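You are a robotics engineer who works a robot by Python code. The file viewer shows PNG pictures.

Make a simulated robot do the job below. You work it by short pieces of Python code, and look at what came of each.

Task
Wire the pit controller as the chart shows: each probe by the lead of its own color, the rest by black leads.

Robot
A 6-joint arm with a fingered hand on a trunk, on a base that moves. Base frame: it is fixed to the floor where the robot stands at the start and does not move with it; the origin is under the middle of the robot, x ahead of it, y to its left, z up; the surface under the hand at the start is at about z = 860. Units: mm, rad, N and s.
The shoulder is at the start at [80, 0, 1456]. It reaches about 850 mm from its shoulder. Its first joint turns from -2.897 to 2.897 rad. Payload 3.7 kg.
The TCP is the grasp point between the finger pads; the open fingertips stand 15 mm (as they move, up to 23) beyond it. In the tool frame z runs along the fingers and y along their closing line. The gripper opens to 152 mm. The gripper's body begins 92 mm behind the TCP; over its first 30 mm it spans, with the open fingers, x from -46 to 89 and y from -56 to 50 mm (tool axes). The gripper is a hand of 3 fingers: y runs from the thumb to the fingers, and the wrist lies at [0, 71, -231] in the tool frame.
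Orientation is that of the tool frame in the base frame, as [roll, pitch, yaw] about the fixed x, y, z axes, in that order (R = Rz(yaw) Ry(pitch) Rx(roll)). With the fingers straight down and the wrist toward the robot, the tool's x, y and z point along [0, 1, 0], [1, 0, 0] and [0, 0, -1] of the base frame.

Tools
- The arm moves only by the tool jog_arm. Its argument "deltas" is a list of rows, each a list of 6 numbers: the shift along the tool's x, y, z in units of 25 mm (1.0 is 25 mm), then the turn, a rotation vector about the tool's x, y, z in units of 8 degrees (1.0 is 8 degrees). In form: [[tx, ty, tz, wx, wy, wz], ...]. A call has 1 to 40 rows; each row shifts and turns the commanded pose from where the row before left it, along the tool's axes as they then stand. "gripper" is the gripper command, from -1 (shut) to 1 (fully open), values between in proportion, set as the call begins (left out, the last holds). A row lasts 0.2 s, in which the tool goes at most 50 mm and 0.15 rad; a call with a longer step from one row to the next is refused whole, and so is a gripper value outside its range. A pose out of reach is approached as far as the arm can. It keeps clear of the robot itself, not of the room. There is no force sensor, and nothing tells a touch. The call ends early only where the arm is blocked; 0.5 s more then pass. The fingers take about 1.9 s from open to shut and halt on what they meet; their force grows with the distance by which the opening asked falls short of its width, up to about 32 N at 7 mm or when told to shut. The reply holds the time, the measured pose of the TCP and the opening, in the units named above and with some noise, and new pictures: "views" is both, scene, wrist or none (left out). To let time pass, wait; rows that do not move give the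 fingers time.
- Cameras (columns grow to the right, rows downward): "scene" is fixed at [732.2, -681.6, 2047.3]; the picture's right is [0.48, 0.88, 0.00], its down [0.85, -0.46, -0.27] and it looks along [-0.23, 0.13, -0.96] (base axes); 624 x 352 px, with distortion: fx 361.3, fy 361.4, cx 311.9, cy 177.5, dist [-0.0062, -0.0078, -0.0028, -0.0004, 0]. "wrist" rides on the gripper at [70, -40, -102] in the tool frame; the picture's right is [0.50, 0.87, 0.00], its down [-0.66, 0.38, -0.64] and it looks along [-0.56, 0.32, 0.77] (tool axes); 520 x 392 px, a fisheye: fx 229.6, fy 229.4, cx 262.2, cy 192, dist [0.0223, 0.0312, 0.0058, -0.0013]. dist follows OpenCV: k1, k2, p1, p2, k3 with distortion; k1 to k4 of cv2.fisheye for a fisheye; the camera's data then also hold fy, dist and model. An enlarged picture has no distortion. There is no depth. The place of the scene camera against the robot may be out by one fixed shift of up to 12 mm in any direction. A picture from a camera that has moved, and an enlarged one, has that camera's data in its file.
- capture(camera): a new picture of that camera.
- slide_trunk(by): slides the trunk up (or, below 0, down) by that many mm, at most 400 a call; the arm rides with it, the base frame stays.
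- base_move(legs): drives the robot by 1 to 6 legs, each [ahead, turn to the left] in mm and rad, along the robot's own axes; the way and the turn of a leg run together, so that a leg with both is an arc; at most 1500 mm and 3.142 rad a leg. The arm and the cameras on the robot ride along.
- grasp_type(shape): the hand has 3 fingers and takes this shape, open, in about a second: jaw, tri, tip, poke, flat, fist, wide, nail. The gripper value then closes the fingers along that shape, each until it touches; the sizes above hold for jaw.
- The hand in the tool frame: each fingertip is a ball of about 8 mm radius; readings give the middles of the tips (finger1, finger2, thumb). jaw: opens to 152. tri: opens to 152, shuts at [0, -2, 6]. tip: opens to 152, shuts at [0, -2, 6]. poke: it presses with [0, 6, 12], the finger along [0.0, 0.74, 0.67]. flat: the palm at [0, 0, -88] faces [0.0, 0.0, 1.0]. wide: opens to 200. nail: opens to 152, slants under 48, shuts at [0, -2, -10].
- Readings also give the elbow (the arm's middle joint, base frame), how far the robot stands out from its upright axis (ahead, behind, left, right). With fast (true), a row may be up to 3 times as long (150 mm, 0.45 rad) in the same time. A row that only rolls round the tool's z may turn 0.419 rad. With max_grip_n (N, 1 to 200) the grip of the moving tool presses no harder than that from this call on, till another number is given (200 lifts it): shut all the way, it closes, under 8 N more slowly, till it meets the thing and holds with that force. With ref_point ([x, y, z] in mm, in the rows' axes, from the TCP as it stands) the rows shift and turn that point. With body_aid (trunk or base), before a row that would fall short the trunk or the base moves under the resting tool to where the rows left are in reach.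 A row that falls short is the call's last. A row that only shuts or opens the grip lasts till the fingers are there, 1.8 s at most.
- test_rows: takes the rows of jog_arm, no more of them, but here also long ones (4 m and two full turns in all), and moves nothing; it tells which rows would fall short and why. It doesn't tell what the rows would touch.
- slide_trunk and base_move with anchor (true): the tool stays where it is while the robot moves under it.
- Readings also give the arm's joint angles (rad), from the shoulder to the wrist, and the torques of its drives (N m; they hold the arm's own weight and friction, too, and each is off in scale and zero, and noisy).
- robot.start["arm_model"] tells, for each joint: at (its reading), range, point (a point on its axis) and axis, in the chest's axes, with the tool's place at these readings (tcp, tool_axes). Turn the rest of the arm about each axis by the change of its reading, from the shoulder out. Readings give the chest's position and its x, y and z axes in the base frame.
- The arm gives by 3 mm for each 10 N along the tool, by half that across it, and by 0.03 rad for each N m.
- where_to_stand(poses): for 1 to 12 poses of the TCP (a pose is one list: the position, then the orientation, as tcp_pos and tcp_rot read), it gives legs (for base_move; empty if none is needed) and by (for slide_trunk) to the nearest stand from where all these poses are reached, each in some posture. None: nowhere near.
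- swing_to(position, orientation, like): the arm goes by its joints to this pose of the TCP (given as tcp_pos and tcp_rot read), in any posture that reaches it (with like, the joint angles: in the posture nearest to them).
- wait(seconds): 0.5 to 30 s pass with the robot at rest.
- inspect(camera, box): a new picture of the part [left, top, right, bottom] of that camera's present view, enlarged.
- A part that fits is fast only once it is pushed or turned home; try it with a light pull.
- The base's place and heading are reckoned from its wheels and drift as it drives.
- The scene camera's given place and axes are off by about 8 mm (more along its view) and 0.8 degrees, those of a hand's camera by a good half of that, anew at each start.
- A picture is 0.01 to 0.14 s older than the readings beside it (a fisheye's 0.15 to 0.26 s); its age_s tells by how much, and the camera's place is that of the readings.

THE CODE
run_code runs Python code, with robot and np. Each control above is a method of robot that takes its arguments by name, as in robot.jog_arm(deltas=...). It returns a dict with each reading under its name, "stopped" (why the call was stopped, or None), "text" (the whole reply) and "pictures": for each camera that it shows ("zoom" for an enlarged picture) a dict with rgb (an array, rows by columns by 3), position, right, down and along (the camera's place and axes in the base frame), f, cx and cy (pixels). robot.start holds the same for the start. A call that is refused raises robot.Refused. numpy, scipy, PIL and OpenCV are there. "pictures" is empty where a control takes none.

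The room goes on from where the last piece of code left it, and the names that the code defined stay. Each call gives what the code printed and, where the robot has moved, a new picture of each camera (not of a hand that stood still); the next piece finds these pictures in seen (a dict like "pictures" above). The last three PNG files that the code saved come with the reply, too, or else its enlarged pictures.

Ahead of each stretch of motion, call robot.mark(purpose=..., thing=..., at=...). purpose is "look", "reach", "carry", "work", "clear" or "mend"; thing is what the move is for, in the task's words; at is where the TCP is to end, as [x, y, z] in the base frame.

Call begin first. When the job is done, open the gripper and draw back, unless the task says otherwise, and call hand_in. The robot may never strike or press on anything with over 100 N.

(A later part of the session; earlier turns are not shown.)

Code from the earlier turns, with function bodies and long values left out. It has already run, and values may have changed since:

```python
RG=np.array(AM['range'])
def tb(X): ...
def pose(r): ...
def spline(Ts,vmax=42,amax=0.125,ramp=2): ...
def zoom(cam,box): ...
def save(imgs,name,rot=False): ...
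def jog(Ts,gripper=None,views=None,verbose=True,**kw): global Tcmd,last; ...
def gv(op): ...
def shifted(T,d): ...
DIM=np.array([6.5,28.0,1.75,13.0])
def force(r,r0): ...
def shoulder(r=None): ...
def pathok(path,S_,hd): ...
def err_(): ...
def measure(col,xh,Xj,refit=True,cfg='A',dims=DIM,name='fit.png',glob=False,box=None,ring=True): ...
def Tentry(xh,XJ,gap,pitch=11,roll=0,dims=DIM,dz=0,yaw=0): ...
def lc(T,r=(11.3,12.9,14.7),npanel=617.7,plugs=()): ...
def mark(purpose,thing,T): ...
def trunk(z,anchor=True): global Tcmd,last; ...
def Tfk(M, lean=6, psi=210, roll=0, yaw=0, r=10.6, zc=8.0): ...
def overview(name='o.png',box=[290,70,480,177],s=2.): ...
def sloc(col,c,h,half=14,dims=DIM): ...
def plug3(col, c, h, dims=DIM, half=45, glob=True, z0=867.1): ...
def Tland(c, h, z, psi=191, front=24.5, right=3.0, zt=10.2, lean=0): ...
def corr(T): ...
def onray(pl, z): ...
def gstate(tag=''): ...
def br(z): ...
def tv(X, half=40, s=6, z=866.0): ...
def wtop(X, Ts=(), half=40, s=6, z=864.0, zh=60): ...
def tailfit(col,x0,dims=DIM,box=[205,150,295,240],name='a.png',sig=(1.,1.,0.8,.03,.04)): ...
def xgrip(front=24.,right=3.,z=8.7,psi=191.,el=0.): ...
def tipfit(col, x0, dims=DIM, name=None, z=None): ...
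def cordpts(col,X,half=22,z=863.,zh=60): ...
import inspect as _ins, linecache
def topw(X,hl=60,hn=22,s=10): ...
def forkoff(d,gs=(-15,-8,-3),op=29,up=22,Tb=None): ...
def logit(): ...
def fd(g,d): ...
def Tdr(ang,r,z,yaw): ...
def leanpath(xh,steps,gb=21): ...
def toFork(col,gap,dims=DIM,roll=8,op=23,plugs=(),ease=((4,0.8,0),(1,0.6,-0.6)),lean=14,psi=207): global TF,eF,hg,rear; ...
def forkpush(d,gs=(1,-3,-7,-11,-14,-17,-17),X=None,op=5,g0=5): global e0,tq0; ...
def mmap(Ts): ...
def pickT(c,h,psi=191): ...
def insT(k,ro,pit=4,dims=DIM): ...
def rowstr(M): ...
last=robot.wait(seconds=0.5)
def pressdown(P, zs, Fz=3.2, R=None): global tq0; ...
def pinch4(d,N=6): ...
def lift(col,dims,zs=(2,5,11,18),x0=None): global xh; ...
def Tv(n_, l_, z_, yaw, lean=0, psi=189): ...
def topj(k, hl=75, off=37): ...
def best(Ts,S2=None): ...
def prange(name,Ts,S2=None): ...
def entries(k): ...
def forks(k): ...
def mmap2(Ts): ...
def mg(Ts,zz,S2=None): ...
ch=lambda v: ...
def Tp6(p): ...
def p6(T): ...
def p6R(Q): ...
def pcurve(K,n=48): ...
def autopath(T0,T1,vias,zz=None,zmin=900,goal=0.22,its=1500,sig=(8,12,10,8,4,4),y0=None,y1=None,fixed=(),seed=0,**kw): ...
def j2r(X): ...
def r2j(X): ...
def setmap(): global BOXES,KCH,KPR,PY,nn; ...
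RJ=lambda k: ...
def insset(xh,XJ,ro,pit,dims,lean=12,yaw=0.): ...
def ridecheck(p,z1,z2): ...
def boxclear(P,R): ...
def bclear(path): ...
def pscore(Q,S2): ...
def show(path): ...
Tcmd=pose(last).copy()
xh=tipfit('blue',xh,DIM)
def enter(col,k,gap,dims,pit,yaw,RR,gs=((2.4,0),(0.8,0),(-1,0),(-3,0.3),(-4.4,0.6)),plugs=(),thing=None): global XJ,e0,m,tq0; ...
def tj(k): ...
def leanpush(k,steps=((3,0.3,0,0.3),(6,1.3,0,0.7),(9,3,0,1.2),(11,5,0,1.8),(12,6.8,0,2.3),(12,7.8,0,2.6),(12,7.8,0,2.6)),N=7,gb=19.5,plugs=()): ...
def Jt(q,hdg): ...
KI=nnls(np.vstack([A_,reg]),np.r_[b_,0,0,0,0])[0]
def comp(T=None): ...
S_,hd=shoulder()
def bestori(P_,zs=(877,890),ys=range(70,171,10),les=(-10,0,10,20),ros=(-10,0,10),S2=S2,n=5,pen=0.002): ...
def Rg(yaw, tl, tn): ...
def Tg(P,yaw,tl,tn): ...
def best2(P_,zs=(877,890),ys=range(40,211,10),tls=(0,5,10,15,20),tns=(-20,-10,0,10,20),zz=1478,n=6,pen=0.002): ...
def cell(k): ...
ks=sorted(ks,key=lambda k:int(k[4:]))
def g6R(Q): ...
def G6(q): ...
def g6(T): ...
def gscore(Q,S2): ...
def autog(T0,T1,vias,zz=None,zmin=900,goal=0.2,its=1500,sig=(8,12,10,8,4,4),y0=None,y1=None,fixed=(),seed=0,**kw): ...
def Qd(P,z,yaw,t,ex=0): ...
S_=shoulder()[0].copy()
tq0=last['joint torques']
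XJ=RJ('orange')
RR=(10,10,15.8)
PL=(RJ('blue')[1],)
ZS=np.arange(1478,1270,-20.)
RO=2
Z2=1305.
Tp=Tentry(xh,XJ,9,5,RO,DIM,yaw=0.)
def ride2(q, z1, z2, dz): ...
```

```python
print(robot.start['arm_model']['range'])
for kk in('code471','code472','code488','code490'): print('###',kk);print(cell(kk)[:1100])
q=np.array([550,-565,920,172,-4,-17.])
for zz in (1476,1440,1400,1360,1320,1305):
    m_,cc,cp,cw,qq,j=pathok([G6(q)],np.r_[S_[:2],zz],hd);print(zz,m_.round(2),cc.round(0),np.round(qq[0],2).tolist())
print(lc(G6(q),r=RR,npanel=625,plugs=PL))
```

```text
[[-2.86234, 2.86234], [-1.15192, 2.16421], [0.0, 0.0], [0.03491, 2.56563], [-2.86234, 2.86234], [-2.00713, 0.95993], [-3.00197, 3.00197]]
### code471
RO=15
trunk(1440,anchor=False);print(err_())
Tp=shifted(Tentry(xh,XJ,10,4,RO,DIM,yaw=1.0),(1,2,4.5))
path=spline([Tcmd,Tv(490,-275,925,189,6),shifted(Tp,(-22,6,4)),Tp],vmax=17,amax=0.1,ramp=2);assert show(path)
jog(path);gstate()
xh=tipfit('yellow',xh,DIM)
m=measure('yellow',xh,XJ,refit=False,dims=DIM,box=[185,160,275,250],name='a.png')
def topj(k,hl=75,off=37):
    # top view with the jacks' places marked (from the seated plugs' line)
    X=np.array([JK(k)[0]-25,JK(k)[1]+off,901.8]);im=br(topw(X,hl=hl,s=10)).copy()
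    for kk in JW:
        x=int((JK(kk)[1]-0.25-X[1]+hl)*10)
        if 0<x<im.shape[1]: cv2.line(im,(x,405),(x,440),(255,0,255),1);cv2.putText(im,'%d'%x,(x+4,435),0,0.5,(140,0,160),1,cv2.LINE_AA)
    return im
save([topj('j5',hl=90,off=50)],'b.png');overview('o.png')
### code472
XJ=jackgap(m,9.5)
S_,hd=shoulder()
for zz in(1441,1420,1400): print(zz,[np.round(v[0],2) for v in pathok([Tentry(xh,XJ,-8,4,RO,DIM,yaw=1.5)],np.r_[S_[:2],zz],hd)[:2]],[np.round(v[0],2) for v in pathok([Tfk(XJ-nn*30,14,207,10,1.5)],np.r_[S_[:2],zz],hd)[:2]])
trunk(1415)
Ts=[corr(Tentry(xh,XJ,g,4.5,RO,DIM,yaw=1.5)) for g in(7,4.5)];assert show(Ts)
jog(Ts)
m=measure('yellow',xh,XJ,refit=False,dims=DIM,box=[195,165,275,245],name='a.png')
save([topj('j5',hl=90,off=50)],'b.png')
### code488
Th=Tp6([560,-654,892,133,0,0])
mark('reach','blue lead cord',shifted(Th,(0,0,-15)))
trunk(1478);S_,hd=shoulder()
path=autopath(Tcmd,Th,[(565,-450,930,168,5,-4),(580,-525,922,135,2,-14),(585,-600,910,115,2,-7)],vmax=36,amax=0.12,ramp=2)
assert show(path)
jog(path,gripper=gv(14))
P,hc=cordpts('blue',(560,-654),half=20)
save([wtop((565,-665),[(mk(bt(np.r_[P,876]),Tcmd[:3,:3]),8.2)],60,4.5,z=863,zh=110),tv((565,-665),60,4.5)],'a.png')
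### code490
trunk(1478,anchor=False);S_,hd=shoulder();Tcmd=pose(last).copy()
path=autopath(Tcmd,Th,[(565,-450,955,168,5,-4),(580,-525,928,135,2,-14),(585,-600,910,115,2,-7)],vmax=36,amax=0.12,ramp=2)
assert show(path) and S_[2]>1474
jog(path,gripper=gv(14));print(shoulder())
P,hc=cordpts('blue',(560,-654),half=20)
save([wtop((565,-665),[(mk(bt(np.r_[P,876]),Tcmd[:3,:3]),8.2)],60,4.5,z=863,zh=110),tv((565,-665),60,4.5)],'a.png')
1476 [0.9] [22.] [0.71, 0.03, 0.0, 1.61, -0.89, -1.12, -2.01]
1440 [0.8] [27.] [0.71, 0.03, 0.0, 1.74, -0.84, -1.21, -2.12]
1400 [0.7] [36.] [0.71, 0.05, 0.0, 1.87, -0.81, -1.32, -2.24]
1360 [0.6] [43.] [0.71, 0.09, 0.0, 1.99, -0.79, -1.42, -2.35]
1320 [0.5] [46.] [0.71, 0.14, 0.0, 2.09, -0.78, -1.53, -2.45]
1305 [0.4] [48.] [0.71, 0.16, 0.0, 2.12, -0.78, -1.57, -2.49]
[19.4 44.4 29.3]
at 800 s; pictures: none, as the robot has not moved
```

```python
q=np.array([553,-563,917,174,-3,-16.])
pathA=autog(Tcmd,G6(q),[[552,-620,905,130,-3,-6],[553,-590,913,152,-4,-13]],goal=0.3,its=1500,vmax=24,amax=0.11,ramp=2)
print(bclear(pathA).round(0));assert show(pathA) and bclear(pathA).min()>3
jog(pathA);gstate()
trunk(Z2,anchor=True);S_,hd=shoulder();print(err_(),last['text'][:300]);gstate()
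```

```text
vias [[560.0, -622.0, 922.0, 123.0, -9.0, -12.0], [561.0, -609.0, 928.0, 122.0, -12.0, -17.0]] ends [0.4 0.3] min 0.30 444433333333333333333333333333333333333333333333333333333333
[20. 12. 12. 13. 10. 10. 11. 10. 10. 10.  9.  9. 10. 11. 11.]
rows 15 margin 0.31 at 4 chart 14 probes 16 wall 188 jump 0.10 q end [0.72, 0.03, 0.0, 1.61, -0.85, -1.1, -2.04]
stopped None | tcp(t) [ 553.7 -562.   915.2] err(t) [ 0.7  1.  -1.8] roterr deg [-0.1 -0.3 -0.1] open 18.5 t 803.1
 open 18.5 tips [[9.1, 5.6, 2.3], [-10.4, 6.1, 3.5], [-0.1, -15.1, 5.1]] d23 23.6 z 915.2 err -1.8
trunk [ 350.9 -218.  1307.1] stopped None tool moved [-0.3  0.4  0.3]
[ 0.4  1.4 -1.5] clock: 806.1
tcp_pos: [286.7, -734.5, 915.5]
tcp_rot: [-2.857, -0.016, 2.616]
opening: 18.5
shape: tip
fingertips: [[9.1, 5.6, 2.3], [-8.2, 4.9, 2.9], [-0.1, -15.1, 5.1]]
joint angles: [0.719, 0.148, 0.0, 2.124, -0.731, -1.55, -2.501]
joint torques: [0.25, 9.22, 1.81, 4.56, -0.33, 0.9, -0.09]
elbow:
 open 18.5 tips [[9.1, 5.6, 2.3], [-8.2, 4.9, 2.9], [-0.1, -15.1, 5.1]] d23 21.7 z 915.5 err -1.5
at 806 s; pictures: scene, wrist
```

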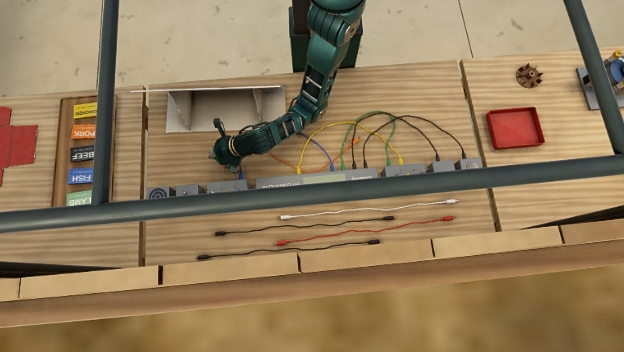

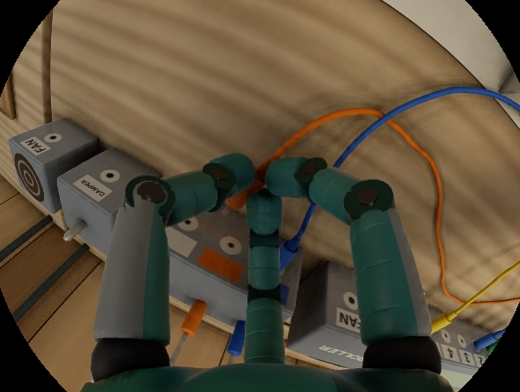

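```python
xh=tipfit('orange',xh,DIM)
Tp=corr(Tentry(xh,XJ,9,5,RO,DIM,yaw=0.))
pathB=spline([Tcmd,shifted(Tp,(-8,0,1)),Tp],vmax=12,amax=0.1,ramp=1);assert show(pathB);print(bclear(pathB).round(0))
jog(pathB);gstate()
xh=tipfit('orange',xh,DIM)
m=measure('orange',xh,XJ,refit=False,dims=DIM,box=[185,160,275,250],name='a.png')
save([topj('orange',hl=60,off=15)],'b.png')
```

```text
front 26.6 right 5.6 z 9.6 psi 187.4 el -0.5 (24, 0.42) tip [-38.6 -10.7   9.5]
rows 6 margin 0.26 at 4 chart 20 probes 35 wall 286 jump 0.12 q end [0.91, 0.28, 0.0, 2.03, -0.24, -1.67, -2.73]
[13. 14. 15. 15.  8.  2.]
stopped None | tcp(t) [ 575.2 -561.6  907.4] err(t) [-0.4 -0.8 -0.9] roterr deg [ 0.  -0.5 -0.1] open 18.5 t 807.7
 open 18.5 tips [[9.1, 5.6, 2.3], [-8.2, 4.9, 2.9], [-0.1, -15.1, 5.1]] d23 21.7 z 907.4 err -0.9
front 27.2 right 5.5 z 10.3 psi 187.4 el -0.8 (25, 0.37) tip [-39.1 -10.6  10.1]
front [-26.2  -8.9  10.3] psi 187.4 el -0.8 tip [-39.1 -10.6  10.1] (25, 0.25)
jack [ 626.7 -566.9  901.6] (53, 30, 0.26) tip-jack [-10.6   0.2  -1.2] plug yaw -0.0 pitch 5.5
at 808 s; pictures: scene, wrist, a.png, b.png
```

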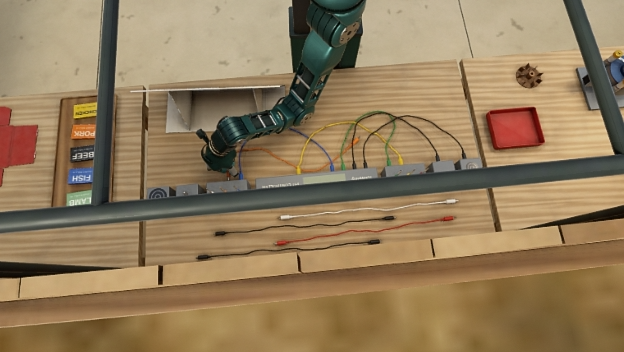

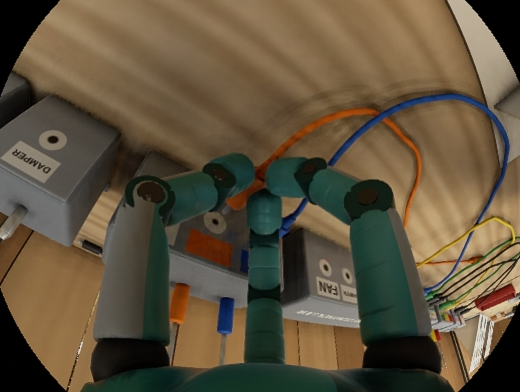

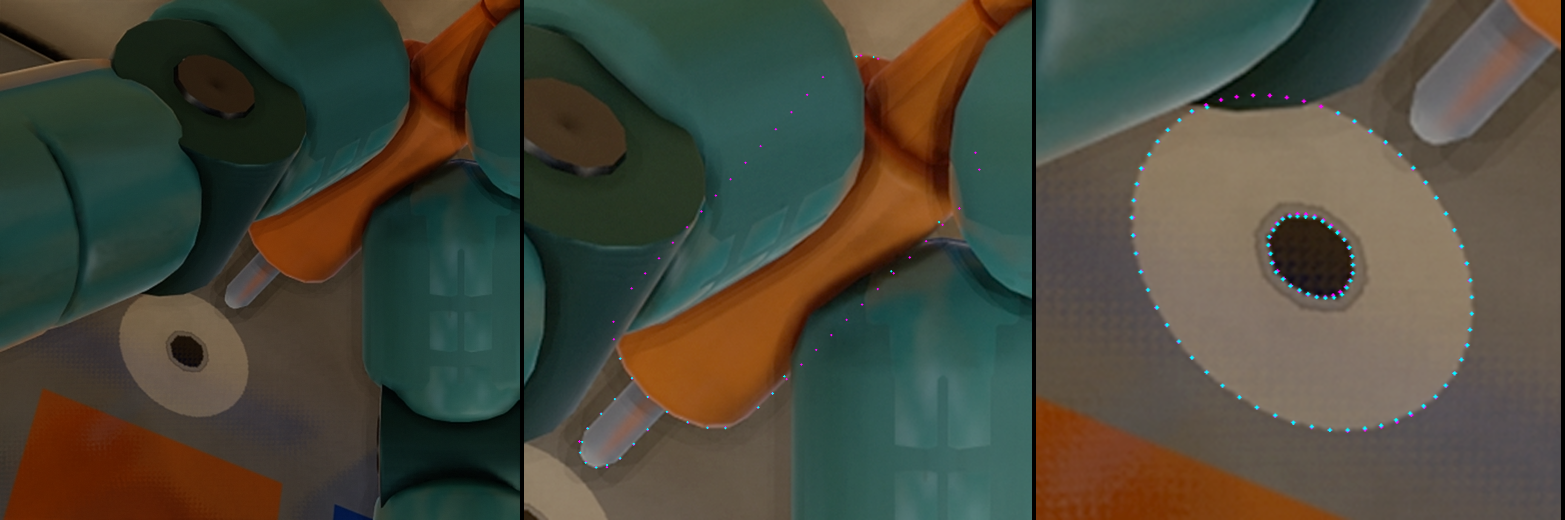

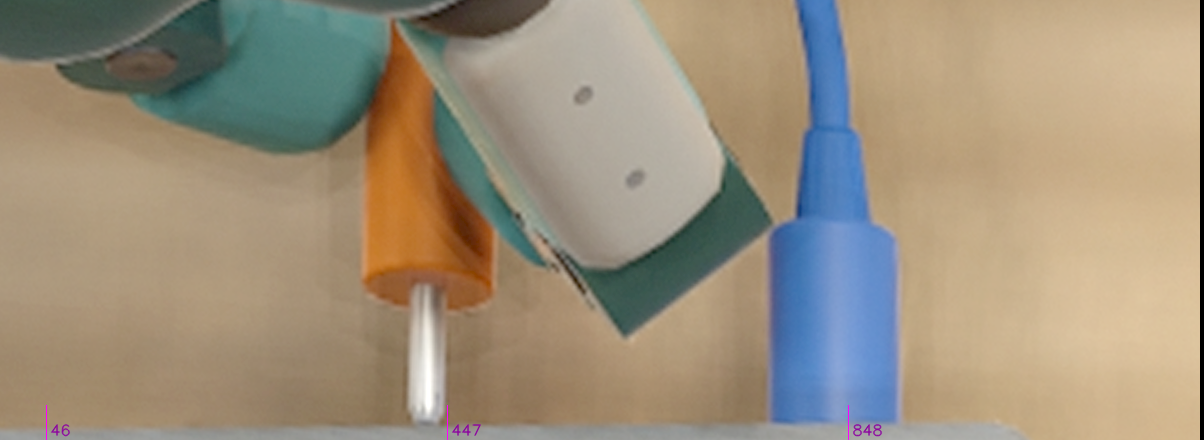

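```python
enter('orange','orange',10.0,DIM,4.3,0.3,RR,plugs=PL,thing='orange lead plug in the orange probe')
```

```text
ray [ 0.8  0.3 -0.6] jack [ 626.1 -567.1  902.1] tip-jack [-10.    0.4  -1.7]
rows 2 margin 0.26 at 0 chart 21 probes 26 wall 277 jump 0.01 q end [0.88, 0.3, 0.0, 2.01, -0.27, -1.68, -2.73]
front [-26.2  -8.9  10.3] psi 187.4 el -0.8 tip [-39.1 -10.6  10.1] (25, 0.28)
jack [ 627.1 -565.4  903. ] (40, 28, 0.3) tip-jack [-3.2 -0.4 -0.8] plug yaw 0.1 pitch 3.9
gap now 2.9
ray [ 0.7  0.3 -0.6] jack [ 626.7 -565.6  903.3] tip-jack [-2.8 -0.2 -1.2]
rows 5 margin 0.27 at 0 chart 20 probes 20 wall 270 jump 0.00 q end [0.87, 0.32, 0.0, 2.0, -0.27, -1.69, -2.72]
F [ 5.7 -1.3 -1.6] err [-2.9 -0.8 -1. ] [ 0.9 36.1 16. ]
 open 18.4 tips [[9.1, 5.6, 2.3], [-8.2, 4.9, 2.9], [-0.1, -15.1, 5.1]] d23 21.7 z 910.8 err -1.6
at 810 s; pictures: scene, wrist, b.png, a.png
```

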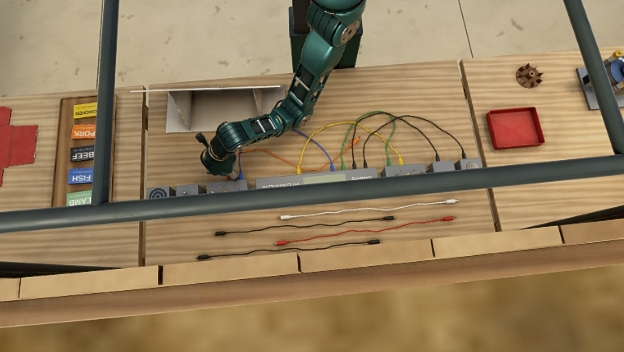

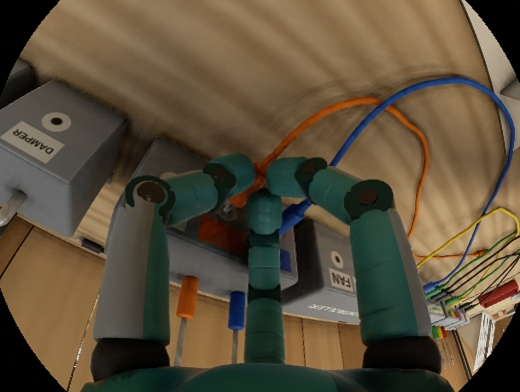

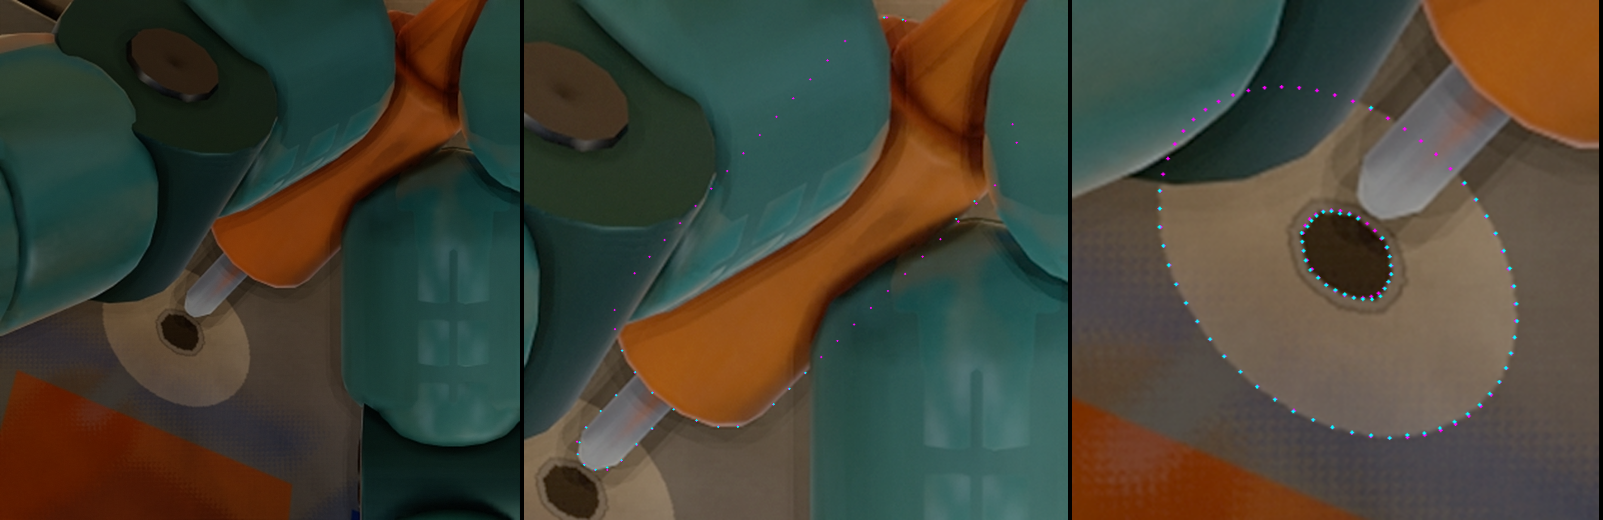

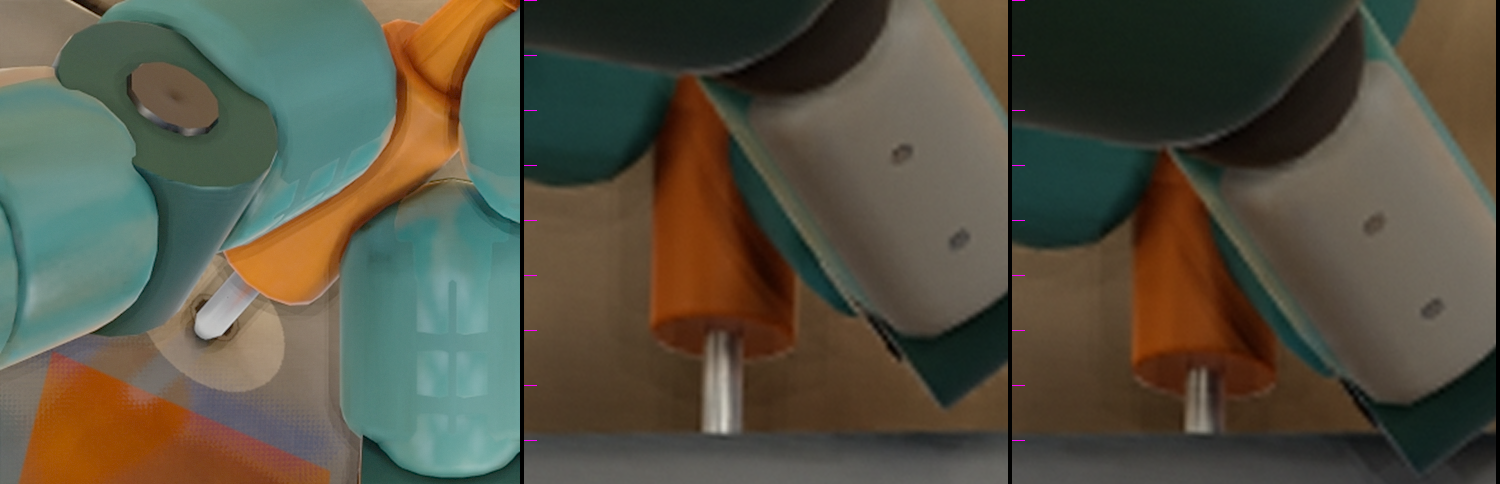

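```python
mark('mend','orange lead plug in the orange probe',Tcmd)
jog([shifted(Tcmd,(-3,0,-0.3)),shifted(Tcmd,(-5.2,0,-1.2))],verbose=False);gstate()
xh=tipfit('orange',xgrip(25.3,5.4,9.8,187.4,0),DIM)
m=measure('orange',xh,XJ,refit=False,dims=DIM,box=[195,165,275,245],name='a.png')
save([topj('orange',hl=50,off=15)],'b.png');print(tb(pose(last)[:3,3]),err_())
```

```text
open 15.1 tips [[5.9, 3.4, 2.3], [-10.2, 6.6, 3.7], [-0.1, -13.3, 5.4]] d23 22.4 z 909.8 err -1.4
front 25.5 right 7.3 z 9.9 psi 187.9 el -1.8 (15, 0.5) tip [-37.1 -12.5   9.5]
front [-24.3 -10.7   9.9] psi 187.9 el -1.8 tip [-37.1 -12.5   9.5] (18, 0.68)
jack [ 622.3 -566.7  902.2] (34, 15, 0.25) tip-jack [-0.2 -2.1  0.2] plug yaw -0.4 pitch 5.2
[ 583.2 -561.7  909.8] [-1.1 -0.4 -1.4]
at 811 s; pictures: scene, wrist, a.png, b.png
```

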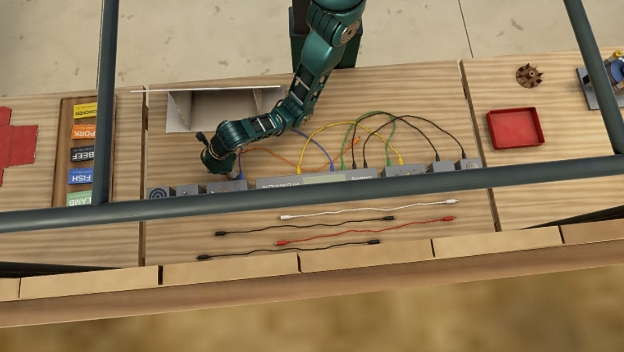

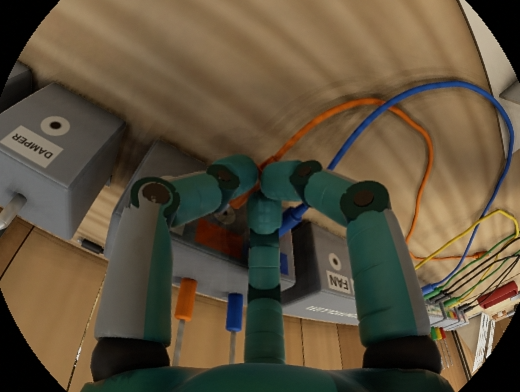

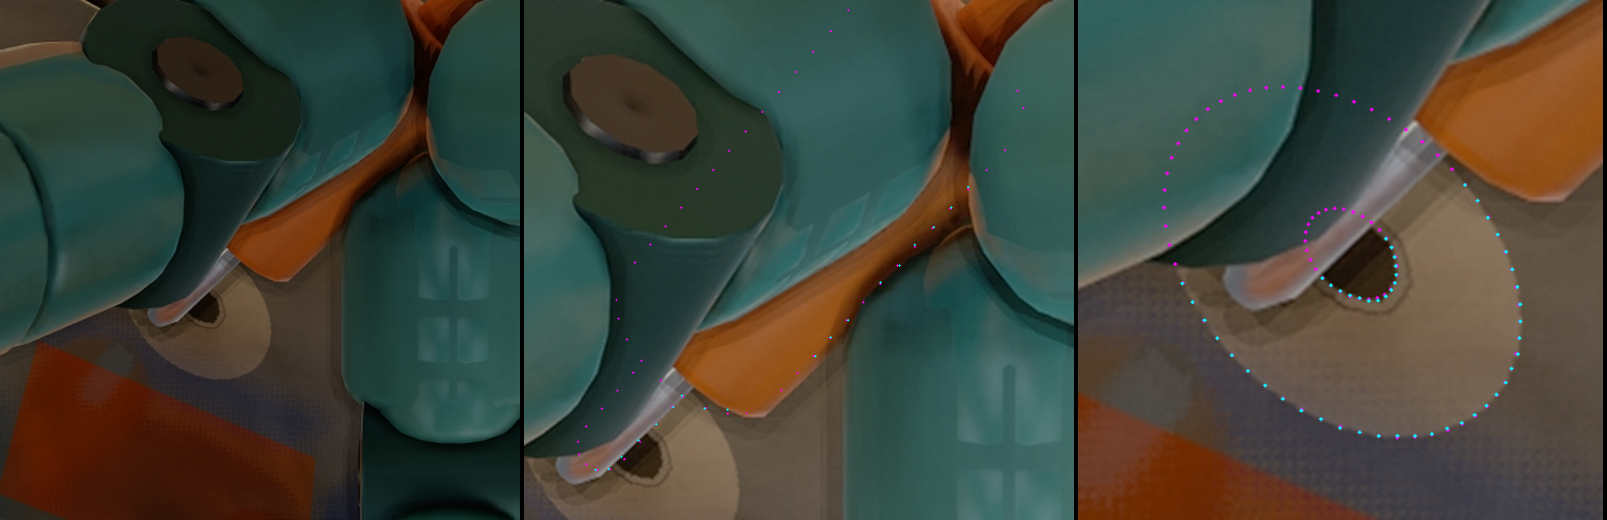

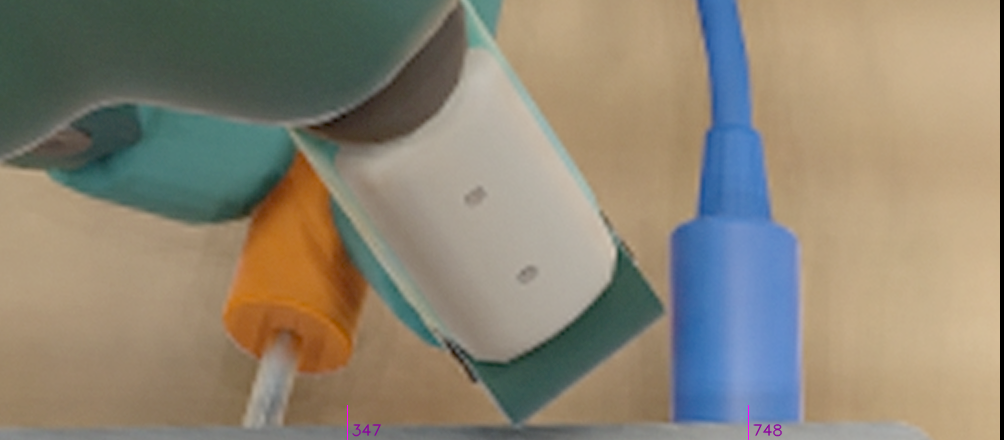

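```python
z=zoom('wrist',[195,140,300,245]);save([br(z),tj('orange')],'a.png')
print(robot.capture(camera='wrist')['text'][:400])
```

```text
taken
at 811 s; pictures: a.png
```

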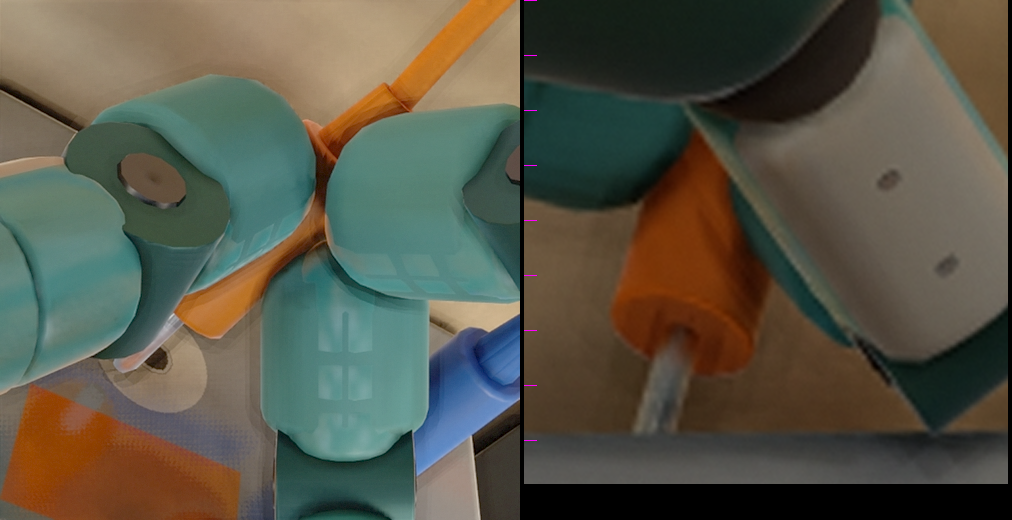

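```python
for h in(0,-15,-30,-45,-60):
    print('h',h,'  l from -540 to -640; trunk 1307 | 1400 | 1476')
    for n_ in (575,565,555,545,535):
        print('  ',n_,' | '.join(''.join(ch(min(mg(pickT((n_,l_),h),zz),lc(pickT((n_,l_),h)[0],r=(23,23,23),npanel=626.)[0]/20)) for l_ in range(-540,-641,-10)) for zz in(1307,1400,1476)))
xs=tailfit('orange',xgrip(24,7,6,172,-18),DIM,box=[195,140,300,245],name='a.png',sig=(2,2,1.5,.08,.1))
save([wtop((540,-520),[],110,3.5,z=863,zh=190)],'b.png')
```

```text
h 0   l from -540 to -640; trunk 1307 | 1400 | 1476
   575 221111110.. | 22110...... | ...........
   565 11111110... | 1110....... | ...........
   555 11111110... | 000........ | ...........
   545 11111100... | 0.......... | ...........
   535 11110000... | ........... | ...........
h -15   l from -540 to -640; trunk 1307 | 1400 | 1476
   575 ........... | ........... | ...........
   565 233332210.. | 322110..... | 00.........
   555 233332210.. | 221100..... | ...........
   545 233332110.. | 11100...... | ...........
   535 233322110.. | 1000....... | ...........
h -30   l from -540 to -640; trunk 1307 | 1400 | 1476
   575 ........... | ........... | ...........
   565 000000000.. | 00000...... | 000........
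   555 122222210.. | 33210...... | 10.........
   545 122222210.. | 32211...... | 00.........
   535 122222110.. | 221100..... | ...........
h -45   l from -540 to -640; trunk 1307 | 1400 | 1476
   575 ........... | ........... | ...........
   565 ........... | ........... | ...........
   555 00011110... | 3210....... | 110........
   545 00111110... | 3221....... | 10.........
   535 001111110.. | 32210...... | 1..........
h -60   l from -540 to -640; trunk 1307 | 1400 | 1476
   575 ........... | ........... | ...........
   565 ........... | ........... | ...........
   555 ......0.... | 110........ | 10........0
   545 ......0.... | 110........ | 10.........
   535 ......0.... | 110........ | 100........
front 22.8 right 10.1 z 5.5 psi 172.7 el -26.4 (16, 0.9) tip [-35.5  -5.7  -0.3]
at 811 s; pictures: a.png, b.png
```

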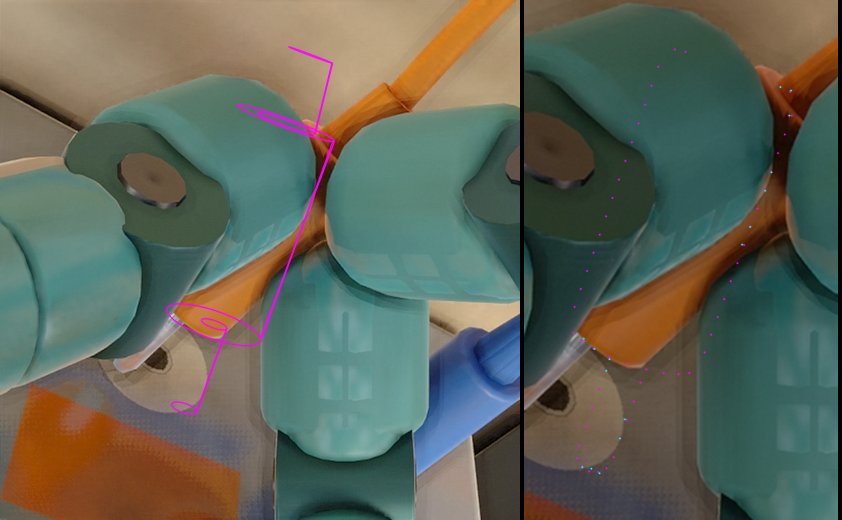

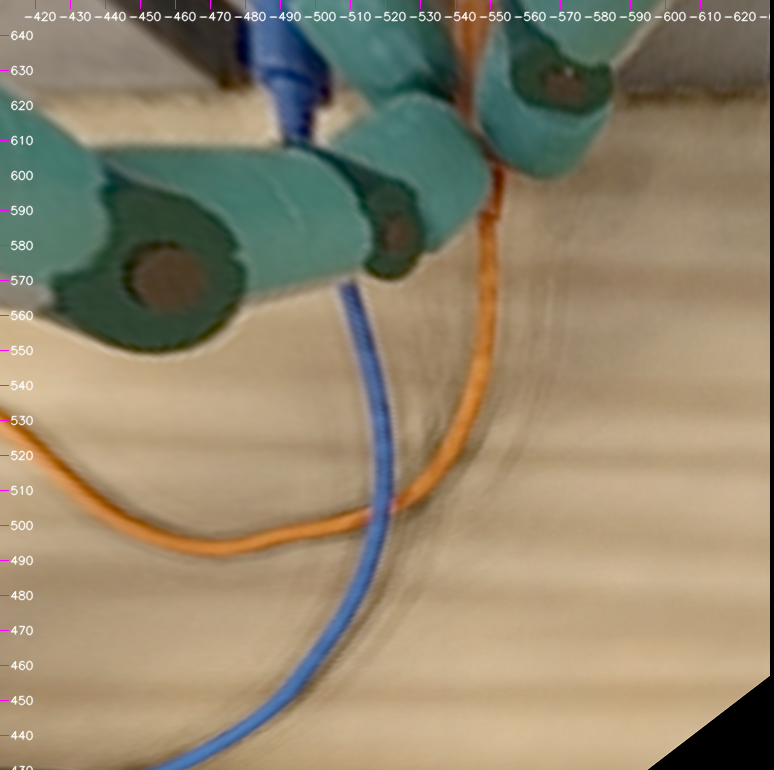

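```python
Td=G6([536,-573,884.5,180,1,0])
mark('mend','orange lead, right plug',Td)
path=spline([Tcmd,G6([566,-564,906,186,4,1]),G6([545,-569,893,182,2,0]),Td],vmax=11,amax=0.1,ramp=1);assert show(path)
jog(path);gstate()
i1=br(zoom('wrist',[195,130,310,245]))
jog([shifted(Td,(0,0,-1)),shifted(Td,(0,0,-1)),shifted(Td,(0,0,2)),shifted(Td,(0,0,7))],gripper=gv(29))
save([i1,wtop((535,-570),[],60,4.3,z=863,zh=110)],'a.png')
```

```text
rows 7 margin 0.28 at 0 chart 20 probes 30 wall 280 jump 0.02 q end [0.95, 0.22, 0.0, 2.0, -0.34, -1.6, -2.69]
stopped None | tcp(t) [ 537.5 -572.5  883.9] err(t) [ 1.5  0.5 -0.6] roterr deg [ 0.1 -0.3 -0.1] open 7.1 t 812.6
 open 7.1 tips [[9.8, 6.3, 6.7], [-9.7, 5.7, 6.7], [-0.3, -12.3, 5.6]] d23 20.3 z 883.9 err -0.6
stopped None | tcp(t) [ 536.1 -572.5  890. ] err(t) [ 0.1  0.5 -1.5] roterr deg [ 0.1 -0.3 -0.1] open 28.6 t 813.8
at 814 s; pictures: scene, wrist, a.png
```

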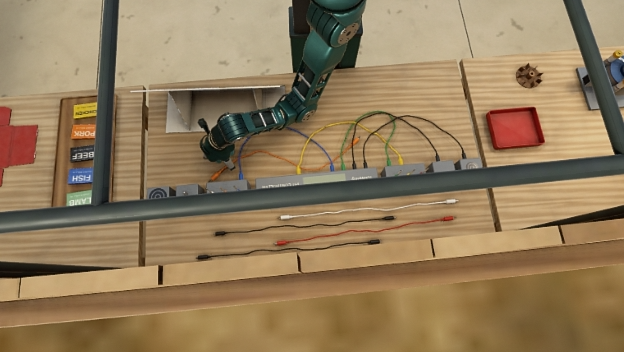

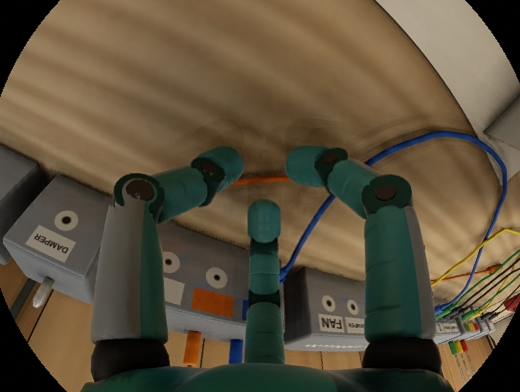

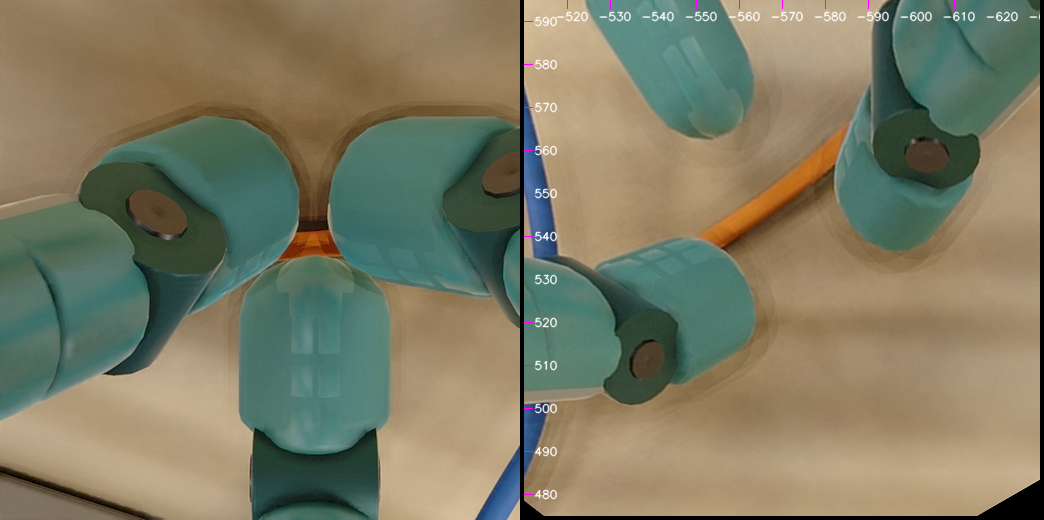

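```python
overview('o.png',[190,125,310,192],2.)
c,h,im=sloc('orange',(590,-610),-50);print(c,h,j2r(np.r_[c,867]))
save([tv((570,-590),70,4),im],'a.png')
```

```text
orange scene centre [ 600.5 -618.2] heading -49.5 (38, 0.08) (region [ 600.2 -618. ] -48.9 )
[ 600.5 -618.2] -47.92399752527793 [ 592.5 -620.1  867. ]
at 814 s; pictures: o.png, a.png
```

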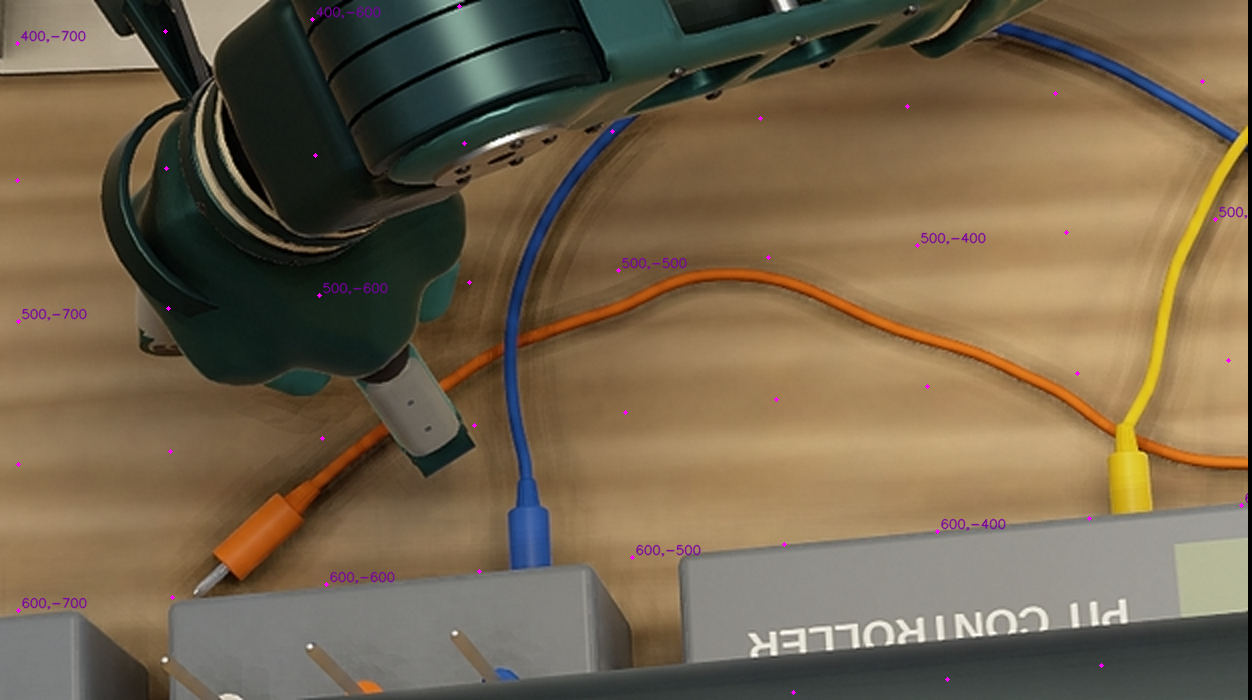

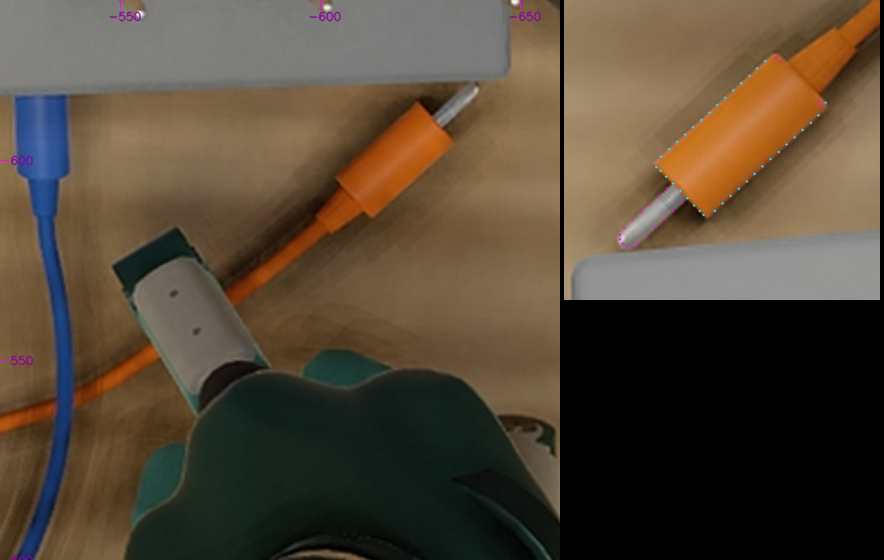

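```python
P,hc=cordpts('orange',(550,-574),half=16)
S2=S_.copy()
for q in([551,-578,877,168,0,0],[551,-578,877,160,0,0],[525,-572,877,176,0,0],[502,-563,877,184,0,0],[502,-563,877,180,0,0],[502,-563,877,180,-4,-4]): 
    m_,cc,cp,cw,qq,j=pathok([G6(q)],S2,hd);print(q,m_.round(2),cc.round(0))
for c,h in(((550,-590),-30),((552,-594),-38),((552,-598),-45)):
    m_,cc,cp,cw,qq,j=pathok(pickT(c,h),S2,hd);print(c,h,m_.round(2),cc.round(0),lc(pickT(c,h)[0],r=(23,23,23),npanel=626.))
```

```text
cord at [ 552.5 -572. ] dir 128 4162
[551, -578, 877, 168, 0, 0] [0.3] [23.]
[551, -578, 877, 160, 0, 0] [0.3] [23.]
[525, -572, 877, 176, 0, 0] [0.4] [21.]
[502, -563, 877, 184, 0, 0] [0.2] [21.]
[502, -563, 877, 180, 0, 0] [0.2] [23.]
[502, -563, 877, 180, -4, -4] [0.3] [32.]
(550, -590) -30 [0.3 0.3] [21. 19.] [16.1  0.9]
(552, -594) -38 [0.3 0.2] [19. 16.] [11.8  0.9]
(552, -598) -45 [0.2 0.2] [16. 13.] [10.6  0.9]
at 814 s; pictures: 1751_zoom.png
```

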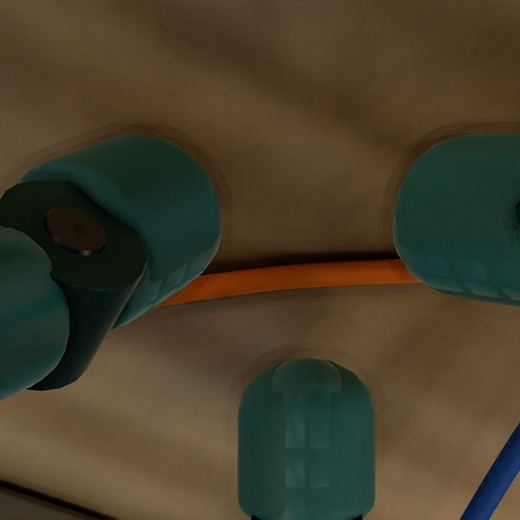

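```python
mark('mend','orange lead cord',G6([503,-562,877,185,0,0]))
e=err_();Tq=shifted(G6([553.7,-576.2,889,168,0,0]),-e)
path=spline([Tcmd,Tq],vmax=9,amax=0.08,ramp=1);assert show(path);jog(path,gripper=-1,max_grip_n=10)
pressdown(np.array([553.7,-576.2]),(883,879.5,877.8,876.4,875))
q0=g6(Tcmd);z0=q0[2]
K=np.array([q0,[528,-570,z0,176,0,0],[502,-561.5,z0,185,0,0]])
Q,L=pcurve(K,20);Ts=[G6(q) for q in Q];Ts[0]=Tcmd.copy()
path=spline(Ts,vmax=11,ramp=1);assert show(path)
jog(path,gripper=-1);print(force(last,tq0))
save([wtop((535,-570),[],70,4,z=863,zh=120),tv((545,-570),70,4)],'a.png')
```

```text
rows 4 margin 0.31 at 3 chart 19 probes 49 wall 285 jump 0.07 q end [0.88, 0.29, 0.0, 1.92, -0.51, -1.69, -2.49]
stopped None | tcp(t) [ 553.4 -576.1  889.1] err(t) [-0.2  0.6 -1.4] roterr deg [ 0.2 -0.1 -0.2] open 0.1 t 815.1
z 879.5 [ 553.3 -577.1  879.9] [ 0.3  0.1 -0.7]
z 877.8 [ 554.4 -576.7  878.6] [ 0.  -0.5 -2.1]
z 876.4 [ 554.3 -576.6  878.3] [ 0.5 -1.1 -3.6]
rows 6 margin 0.18 at 5 chart 20 probes 54 wall 292 jump 0.08 q end [1.03, 0.14, 0.0, 2.09, -0.25, -1.57, -2.83]
stopped None | tcp(t) [ 502.9 -562.3  877.8] err(t) [ 0.9 -0.8  0. ] roterr deg [ 0.  -0.3 -0.3] open 0.1 t 818.9
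[-1.1  1.  -2.2]
at 819 s; pictures: scene, wrist, a.png
```

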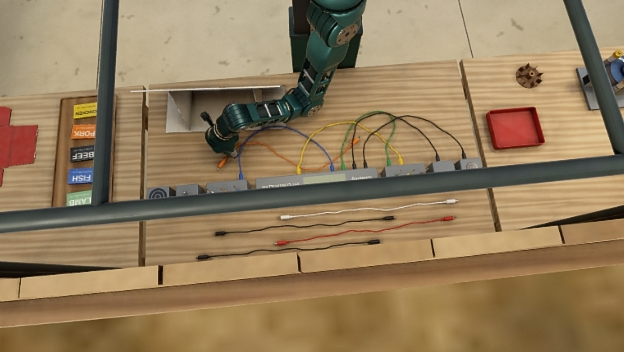

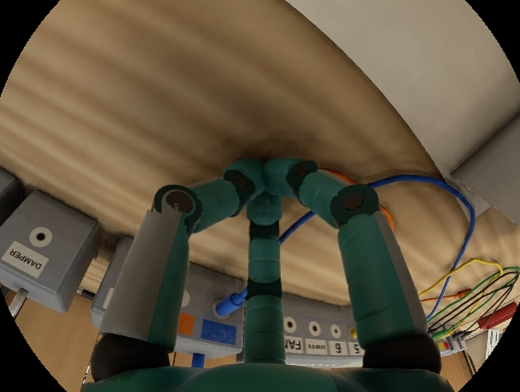

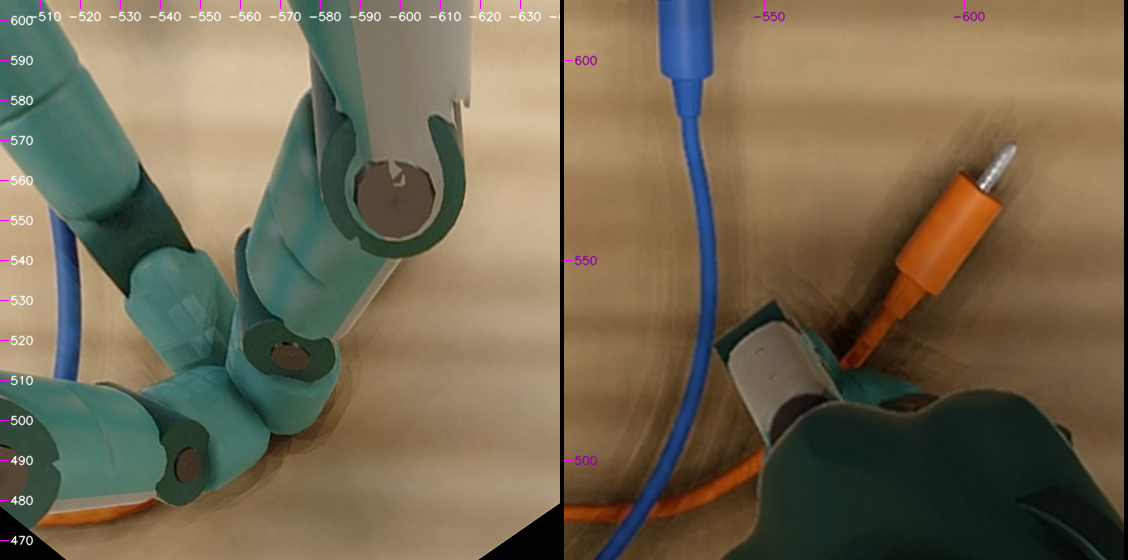

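```python
c=np.array([547.,-597.]);h=-38.
Th=shifted(Tland(c,h,867.1,191,26,3,10),(0,0,15))
mark('mend','orange lead, right plug',shifted(Th,(0,0,-17)))
T1=shifted(Tcmd,(0,0,7));path=[T1]+spline([T1,shifted(Tcmd,(9,-6,15)),Th],vmax=18,amax=0.11,ramp=1);assert show(path)
jog(path,gripper=gv(29))
pl=plug3('orange',c,h,z0=867.1,glob=True)
Tl=Tland(onray(pl,867.1),pl['h'],867.1,191,26.5,3,9.5);print(mg(pickT(pl['c'],pl['h']),1307))
save([pl['im'],wtop(pl['c']-[10,-10],[(Tl,22.5),(Tl,13)],45,6,z=863,zh=80)],'a.png')
```

```text
rows 8 margin 0.17 at 0 chart 15 probes 61 wall 282 jump 0.10 q end [0.9, 0.34, 0.0, 1.86, -0.62, -1.78, -2.31]
stopped None | tcp(t) [ 539.7 -585.5  892.4] err(t) [0.3 1.8 0.3] roterr deg [-0.   0.1 -0.1] open 28.6 t 821.0
orange (542.4,-605.0,865.3) h -38.6 | in tool: front 28.4 right 13.5 z 27.1 psi 191.5 (11, 0.45)
0.16384393574116476
at 821 s; pictures: scene, wrist, a.png
```

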